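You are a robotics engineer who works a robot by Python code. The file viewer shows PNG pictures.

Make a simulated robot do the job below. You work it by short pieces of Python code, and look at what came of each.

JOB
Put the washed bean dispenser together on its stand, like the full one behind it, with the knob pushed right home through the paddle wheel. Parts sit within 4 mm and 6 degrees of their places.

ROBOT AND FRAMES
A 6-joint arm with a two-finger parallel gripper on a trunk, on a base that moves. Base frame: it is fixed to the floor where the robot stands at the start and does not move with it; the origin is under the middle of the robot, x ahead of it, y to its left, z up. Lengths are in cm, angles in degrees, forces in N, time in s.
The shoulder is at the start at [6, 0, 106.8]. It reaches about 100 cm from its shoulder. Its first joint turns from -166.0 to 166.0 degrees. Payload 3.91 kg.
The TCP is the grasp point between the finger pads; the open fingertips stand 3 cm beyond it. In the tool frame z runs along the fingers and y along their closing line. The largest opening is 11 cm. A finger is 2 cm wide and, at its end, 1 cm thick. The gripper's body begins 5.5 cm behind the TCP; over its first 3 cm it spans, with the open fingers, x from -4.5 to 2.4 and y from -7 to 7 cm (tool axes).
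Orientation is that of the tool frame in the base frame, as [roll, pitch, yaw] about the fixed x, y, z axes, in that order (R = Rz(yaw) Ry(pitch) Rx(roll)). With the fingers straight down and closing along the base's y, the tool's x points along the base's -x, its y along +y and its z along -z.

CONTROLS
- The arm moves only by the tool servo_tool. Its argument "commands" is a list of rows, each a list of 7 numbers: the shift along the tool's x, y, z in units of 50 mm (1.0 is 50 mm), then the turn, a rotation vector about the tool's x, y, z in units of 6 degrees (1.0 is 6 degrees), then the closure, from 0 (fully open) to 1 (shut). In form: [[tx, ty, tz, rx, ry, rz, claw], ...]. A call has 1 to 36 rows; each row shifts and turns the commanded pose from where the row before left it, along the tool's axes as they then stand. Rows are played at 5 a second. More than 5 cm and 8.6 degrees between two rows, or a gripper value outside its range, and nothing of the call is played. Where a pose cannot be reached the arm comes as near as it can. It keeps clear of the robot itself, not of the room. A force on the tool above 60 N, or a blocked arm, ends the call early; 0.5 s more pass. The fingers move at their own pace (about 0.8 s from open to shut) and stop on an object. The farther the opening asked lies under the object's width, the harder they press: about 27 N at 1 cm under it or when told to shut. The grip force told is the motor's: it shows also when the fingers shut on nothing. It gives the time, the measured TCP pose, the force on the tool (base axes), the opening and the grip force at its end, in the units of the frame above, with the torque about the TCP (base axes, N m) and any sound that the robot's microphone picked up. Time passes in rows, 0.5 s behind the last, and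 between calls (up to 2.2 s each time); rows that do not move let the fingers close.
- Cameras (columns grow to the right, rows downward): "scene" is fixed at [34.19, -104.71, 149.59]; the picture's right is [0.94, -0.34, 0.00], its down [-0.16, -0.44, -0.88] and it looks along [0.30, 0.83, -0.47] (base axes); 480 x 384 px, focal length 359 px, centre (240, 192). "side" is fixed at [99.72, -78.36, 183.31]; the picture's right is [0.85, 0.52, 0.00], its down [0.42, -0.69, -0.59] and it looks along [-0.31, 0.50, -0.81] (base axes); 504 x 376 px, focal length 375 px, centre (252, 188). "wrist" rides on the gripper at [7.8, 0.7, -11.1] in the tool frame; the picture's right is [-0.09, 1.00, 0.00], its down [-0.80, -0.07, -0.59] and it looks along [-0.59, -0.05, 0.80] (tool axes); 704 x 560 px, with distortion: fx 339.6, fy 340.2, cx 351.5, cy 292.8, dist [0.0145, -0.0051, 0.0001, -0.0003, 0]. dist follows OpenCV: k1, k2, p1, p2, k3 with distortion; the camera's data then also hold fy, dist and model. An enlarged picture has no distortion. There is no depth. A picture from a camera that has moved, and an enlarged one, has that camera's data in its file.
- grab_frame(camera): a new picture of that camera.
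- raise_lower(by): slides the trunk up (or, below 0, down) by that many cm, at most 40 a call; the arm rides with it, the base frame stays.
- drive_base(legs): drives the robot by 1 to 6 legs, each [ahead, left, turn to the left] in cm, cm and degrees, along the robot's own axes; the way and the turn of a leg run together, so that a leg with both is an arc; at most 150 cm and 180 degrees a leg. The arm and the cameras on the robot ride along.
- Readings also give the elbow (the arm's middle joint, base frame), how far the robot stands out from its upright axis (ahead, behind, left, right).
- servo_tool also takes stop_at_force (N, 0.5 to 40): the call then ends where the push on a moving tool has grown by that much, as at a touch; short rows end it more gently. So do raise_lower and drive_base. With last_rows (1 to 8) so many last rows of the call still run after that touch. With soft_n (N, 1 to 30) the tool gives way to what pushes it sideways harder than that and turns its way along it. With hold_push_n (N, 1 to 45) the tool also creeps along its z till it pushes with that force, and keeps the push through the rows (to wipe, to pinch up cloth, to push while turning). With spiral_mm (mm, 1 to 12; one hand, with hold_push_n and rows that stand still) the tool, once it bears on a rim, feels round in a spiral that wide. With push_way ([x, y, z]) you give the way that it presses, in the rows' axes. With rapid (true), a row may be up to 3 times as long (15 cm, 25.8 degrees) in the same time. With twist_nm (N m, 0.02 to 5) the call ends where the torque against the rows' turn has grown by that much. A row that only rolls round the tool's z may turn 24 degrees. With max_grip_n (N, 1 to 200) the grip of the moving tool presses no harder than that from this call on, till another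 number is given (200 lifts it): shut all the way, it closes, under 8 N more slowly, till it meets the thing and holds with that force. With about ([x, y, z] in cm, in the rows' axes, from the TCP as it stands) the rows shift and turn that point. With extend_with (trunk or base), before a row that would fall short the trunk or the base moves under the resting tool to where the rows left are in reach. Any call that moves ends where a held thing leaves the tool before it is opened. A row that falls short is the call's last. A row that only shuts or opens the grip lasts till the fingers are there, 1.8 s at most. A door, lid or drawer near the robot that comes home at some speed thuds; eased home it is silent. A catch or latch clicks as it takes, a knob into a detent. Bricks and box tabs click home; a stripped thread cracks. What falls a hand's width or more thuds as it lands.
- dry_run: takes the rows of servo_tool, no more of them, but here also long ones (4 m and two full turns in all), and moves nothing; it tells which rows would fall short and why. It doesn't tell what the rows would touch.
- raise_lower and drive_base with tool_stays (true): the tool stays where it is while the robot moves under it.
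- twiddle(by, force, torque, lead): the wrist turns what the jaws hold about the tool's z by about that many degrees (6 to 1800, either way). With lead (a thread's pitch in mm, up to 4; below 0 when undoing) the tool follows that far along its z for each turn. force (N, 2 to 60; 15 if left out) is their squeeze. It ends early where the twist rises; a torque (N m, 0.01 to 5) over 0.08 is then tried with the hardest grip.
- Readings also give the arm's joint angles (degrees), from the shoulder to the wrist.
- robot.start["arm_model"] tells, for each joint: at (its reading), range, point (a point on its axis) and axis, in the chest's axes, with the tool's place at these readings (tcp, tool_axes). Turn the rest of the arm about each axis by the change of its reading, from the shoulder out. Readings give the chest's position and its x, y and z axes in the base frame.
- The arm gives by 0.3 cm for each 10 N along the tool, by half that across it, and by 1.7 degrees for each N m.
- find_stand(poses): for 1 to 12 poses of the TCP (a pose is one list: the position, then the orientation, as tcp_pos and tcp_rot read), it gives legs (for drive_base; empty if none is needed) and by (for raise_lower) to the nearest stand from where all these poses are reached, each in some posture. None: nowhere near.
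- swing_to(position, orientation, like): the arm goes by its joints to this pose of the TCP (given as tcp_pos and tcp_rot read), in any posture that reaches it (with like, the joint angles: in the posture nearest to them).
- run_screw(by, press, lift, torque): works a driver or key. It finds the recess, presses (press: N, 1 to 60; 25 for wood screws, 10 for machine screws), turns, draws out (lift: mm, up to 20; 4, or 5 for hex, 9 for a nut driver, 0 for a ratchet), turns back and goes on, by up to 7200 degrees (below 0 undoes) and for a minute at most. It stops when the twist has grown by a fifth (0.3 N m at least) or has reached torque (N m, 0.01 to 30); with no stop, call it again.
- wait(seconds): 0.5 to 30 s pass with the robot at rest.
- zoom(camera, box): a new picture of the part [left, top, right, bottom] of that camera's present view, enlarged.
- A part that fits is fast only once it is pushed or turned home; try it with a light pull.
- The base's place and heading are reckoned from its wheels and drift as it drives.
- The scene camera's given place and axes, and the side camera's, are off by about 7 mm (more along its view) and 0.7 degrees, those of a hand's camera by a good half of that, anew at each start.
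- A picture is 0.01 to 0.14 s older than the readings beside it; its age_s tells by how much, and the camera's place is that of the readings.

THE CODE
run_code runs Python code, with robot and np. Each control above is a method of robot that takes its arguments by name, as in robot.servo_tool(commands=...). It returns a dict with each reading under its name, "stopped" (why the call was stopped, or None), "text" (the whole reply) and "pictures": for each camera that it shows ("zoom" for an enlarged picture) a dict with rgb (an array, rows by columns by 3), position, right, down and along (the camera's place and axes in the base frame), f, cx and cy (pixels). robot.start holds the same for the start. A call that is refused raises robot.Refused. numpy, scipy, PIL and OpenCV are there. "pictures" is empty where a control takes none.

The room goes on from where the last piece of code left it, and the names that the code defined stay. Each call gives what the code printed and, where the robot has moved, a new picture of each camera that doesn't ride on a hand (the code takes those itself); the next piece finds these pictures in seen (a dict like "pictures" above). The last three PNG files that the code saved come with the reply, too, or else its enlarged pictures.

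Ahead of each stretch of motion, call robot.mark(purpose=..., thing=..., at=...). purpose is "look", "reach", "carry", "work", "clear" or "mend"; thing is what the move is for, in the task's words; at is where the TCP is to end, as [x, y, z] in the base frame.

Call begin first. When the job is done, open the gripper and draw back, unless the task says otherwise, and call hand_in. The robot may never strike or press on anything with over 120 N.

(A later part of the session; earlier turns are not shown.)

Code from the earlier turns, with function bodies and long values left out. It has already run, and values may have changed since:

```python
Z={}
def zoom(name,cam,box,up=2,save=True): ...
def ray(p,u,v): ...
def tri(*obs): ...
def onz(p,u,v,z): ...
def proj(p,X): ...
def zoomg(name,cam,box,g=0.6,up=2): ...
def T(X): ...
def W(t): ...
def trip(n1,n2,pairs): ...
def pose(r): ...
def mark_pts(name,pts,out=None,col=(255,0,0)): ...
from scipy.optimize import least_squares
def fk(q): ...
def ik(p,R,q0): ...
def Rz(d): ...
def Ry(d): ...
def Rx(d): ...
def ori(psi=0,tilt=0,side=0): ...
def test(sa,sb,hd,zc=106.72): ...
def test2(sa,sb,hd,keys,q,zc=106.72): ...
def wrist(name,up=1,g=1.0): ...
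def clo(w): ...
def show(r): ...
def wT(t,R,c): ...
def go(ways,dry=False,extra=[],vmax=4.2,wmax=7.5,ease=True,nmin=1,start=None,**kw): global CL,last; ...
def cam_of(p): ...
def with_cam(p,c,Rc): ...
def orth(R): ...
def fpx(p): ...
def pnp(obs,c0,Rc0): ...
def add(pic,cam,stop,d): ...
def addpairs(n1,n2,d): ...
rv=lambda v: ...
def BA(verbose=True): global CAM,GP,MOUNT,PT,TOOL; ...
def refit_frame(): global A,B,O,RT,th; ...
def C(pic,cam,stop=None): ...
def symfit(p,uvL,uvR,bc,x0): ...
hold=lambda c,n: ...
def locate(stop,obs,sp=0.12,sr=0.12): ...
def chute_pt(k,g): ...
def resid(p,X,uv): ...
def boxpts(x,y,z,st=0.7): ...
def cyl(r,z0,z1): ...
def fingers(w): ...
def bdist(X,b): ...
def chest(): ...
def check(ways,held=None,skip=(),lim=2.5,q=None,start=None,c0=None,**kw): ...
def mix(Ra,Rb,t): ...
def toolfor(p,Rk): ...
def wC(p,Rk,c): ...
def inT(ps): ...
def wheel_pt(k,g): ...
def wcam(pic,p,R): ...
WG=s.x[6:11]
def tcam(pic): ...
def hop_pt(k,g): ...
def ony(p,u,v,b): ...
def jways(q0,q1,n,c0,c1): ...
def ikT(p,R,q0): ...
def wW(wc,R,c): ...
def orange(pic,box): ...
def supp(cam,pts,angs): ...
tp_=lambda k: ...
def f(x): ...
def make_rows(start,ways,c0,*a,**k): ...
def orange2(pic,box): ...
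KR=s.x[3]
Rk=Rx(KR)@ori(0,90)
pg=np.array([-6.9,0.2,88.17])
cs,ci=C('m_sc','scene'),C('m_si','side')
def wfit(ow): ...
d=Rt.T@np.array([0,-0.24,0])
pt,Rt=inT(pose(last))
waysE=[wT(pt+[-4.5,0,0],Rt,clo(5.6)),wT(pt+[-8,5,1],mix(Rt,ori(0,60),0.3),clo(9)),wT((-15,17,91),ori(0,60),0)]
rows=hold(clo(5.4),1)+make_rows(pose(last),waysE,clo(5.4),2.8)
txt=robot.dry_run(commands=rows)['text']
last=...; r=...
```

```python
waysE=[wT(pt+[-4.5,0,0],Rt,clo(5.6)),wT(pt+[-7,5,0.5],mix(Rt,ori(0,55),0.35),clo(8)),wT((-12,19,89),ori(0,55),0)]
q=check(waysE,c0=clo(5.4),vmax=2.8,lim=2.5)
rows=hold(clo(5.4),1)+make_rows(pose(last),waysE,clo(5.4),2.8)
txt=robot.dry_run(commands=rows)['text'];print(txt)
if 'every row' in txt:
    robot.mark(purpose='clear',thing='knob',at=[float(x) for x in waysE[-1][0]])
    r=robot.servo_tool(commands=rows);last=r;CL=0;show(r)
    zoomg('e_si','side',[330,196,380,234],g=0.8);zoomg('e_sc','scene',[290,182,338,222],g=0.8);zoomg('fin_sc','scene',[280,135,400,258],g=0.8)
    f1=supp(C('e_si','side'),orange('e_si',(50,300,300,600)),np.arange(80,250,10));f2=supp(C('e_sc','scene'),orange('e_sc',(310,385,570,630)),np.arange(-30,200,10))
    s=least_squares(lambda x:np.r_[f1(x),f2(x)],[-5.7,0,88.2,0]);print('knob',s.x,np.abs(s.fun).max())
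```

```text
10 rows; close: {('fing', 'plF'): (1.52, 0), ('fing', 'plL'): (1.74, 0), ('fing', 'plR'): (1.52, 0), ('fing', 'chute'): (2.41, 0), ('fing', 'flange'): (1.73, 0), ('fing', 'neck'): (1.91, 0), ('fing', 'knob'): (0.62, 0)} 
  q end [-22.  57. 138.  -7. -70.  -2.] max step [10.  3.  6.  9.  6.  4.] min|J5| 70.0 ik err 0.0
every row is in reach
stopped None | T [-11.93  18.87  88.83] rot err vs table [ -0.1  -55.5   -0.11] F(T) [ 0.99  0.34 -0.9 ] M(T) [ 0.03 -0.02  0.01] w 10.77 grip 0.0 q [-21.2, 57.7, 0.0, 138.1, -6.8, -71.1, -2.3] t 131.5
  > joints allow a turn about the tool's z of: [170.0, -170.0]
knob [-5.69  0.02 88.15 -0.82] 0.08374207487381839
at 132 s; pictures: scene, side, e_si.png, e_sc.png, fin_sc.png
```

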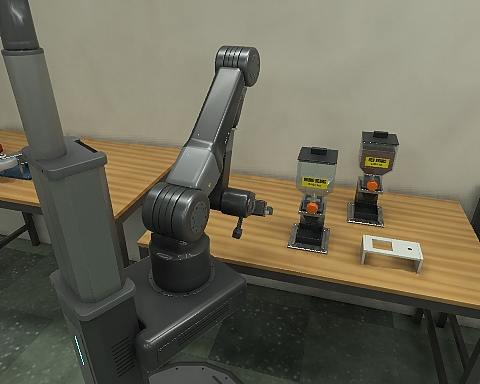

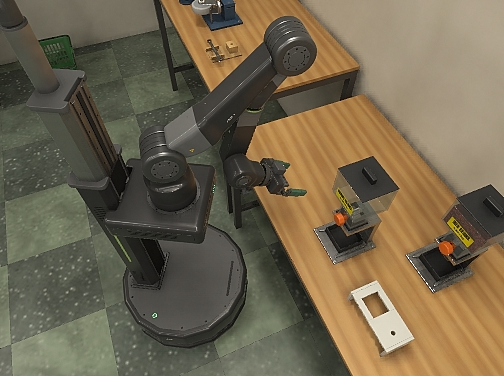

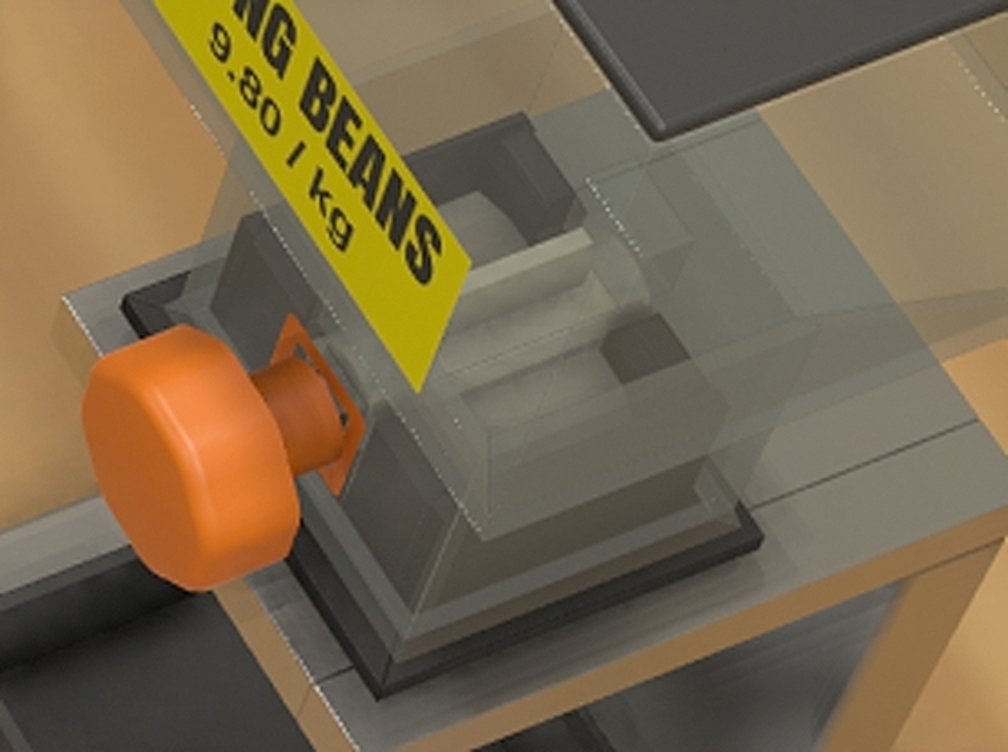

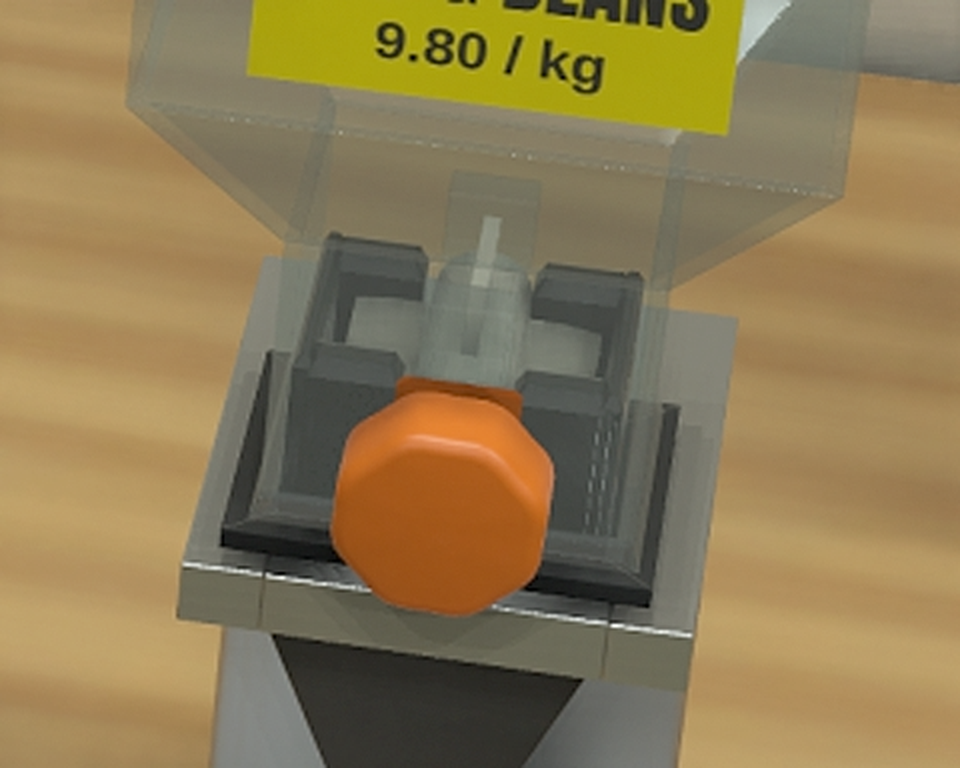

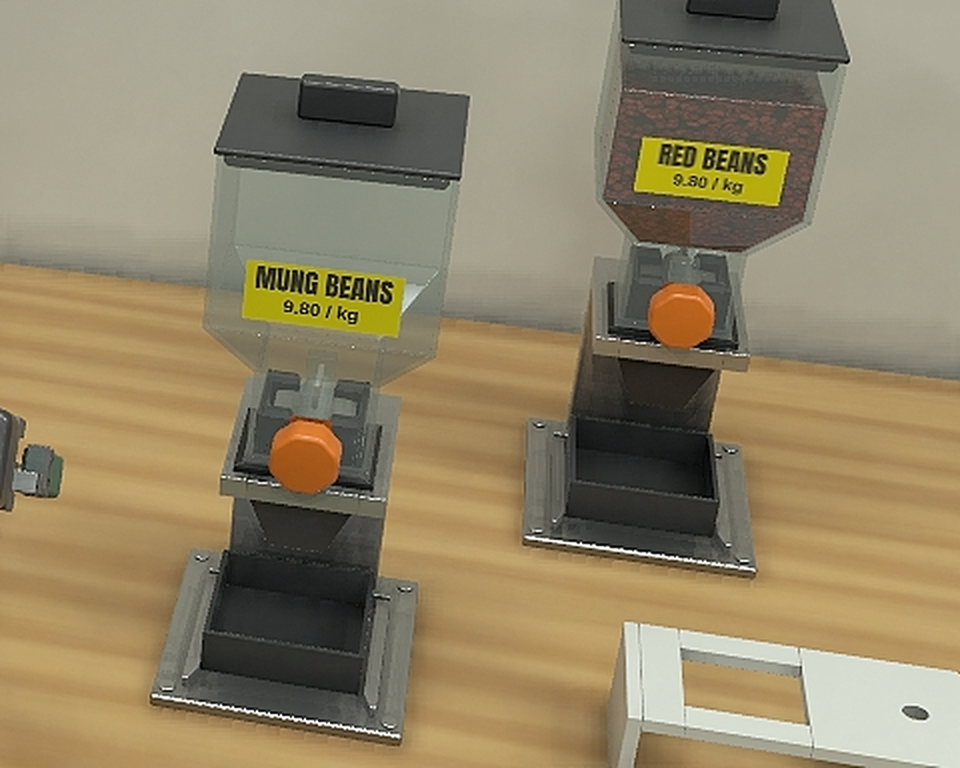

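```python
a0=Z['e_sc']['rgb'].astype(float)
r=robot.wait(seconds=4);last=r
zoomg('e_si','side',[330,196,380,234],g=0.8);zoomg('e_sc','scene',[290,182,338,222],g=0.8)
cs,ci=C('e_sc','scene'),C('e_si','side')
f1=supp(ci,orange('e_si',(50,300,300,600)),np.arange(80,250,10));f2=supp(cs,orange('e_sc',(310,385,570,630)),np.arange(-30,200,10))
s=least_squares(lambda x:np.r_[f1(x),f2(x)],[-5.7,0,88.2,0]);print('knob',s.x)
wfit([(cs,('top',1,1,0),(483,216)),(cs,('top',1,-1,0),(501,218)),(cs,('side',1,-1,1),(601,333)),(cs,('side',1,1,1),(354,297)),(ci,('top',1,1,0),(583,226)),(ci,('top',1,-1,0),(593,243)),(ci,('side',1,1,1),(479,190))])
print('picture change',np.abs(Z['e_sc']['rgb']-a0).mean())
```

```text
knob [-5.69  0.03 88.15 -0.76]
wheel [ 0.16  0.07 88.31  1.52] 0.05
picture change 0.8315230758101851
at 136 s; pictures: scene, side, e_si.png, e_sc.png
```

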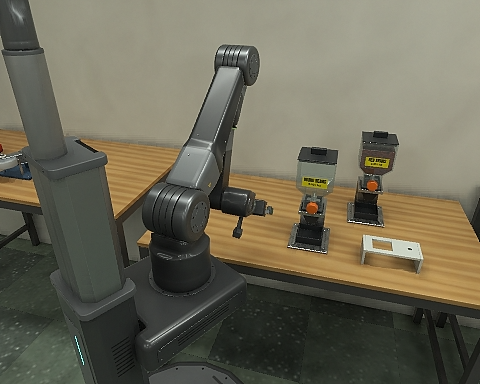

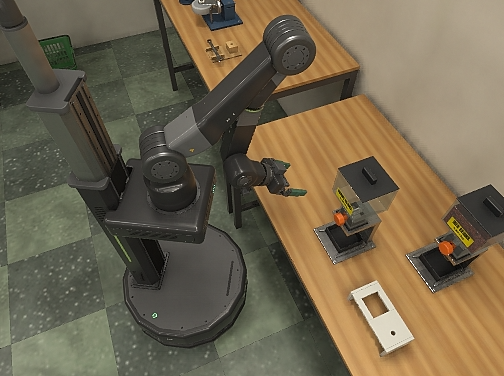

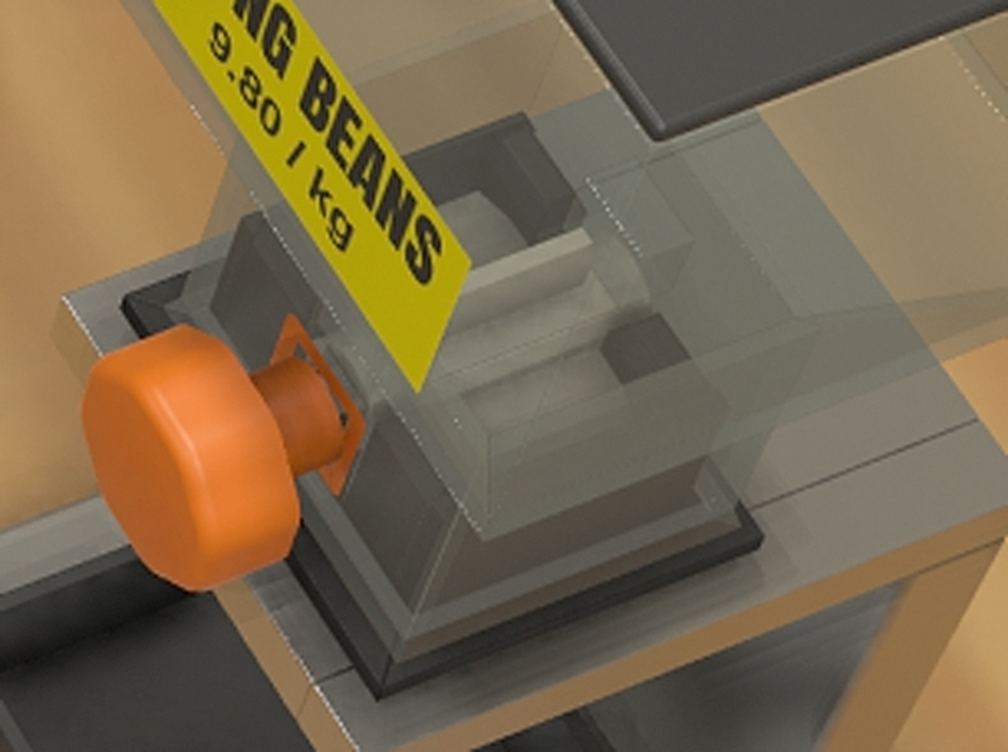

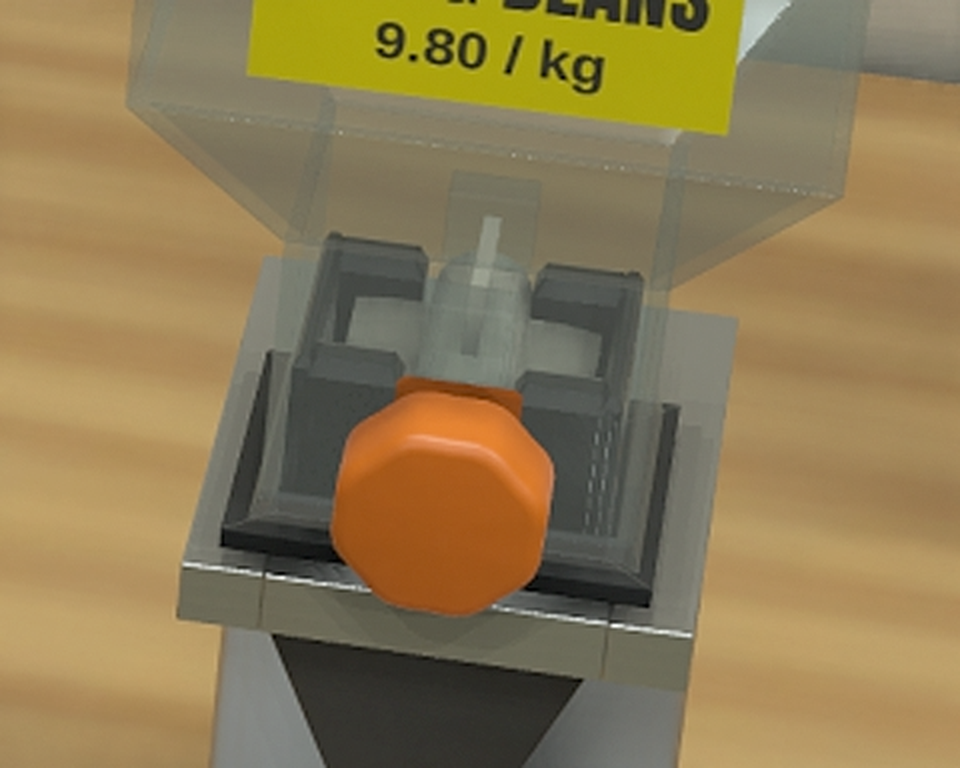

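Request:
hand_in()

```text
Handed in.
```

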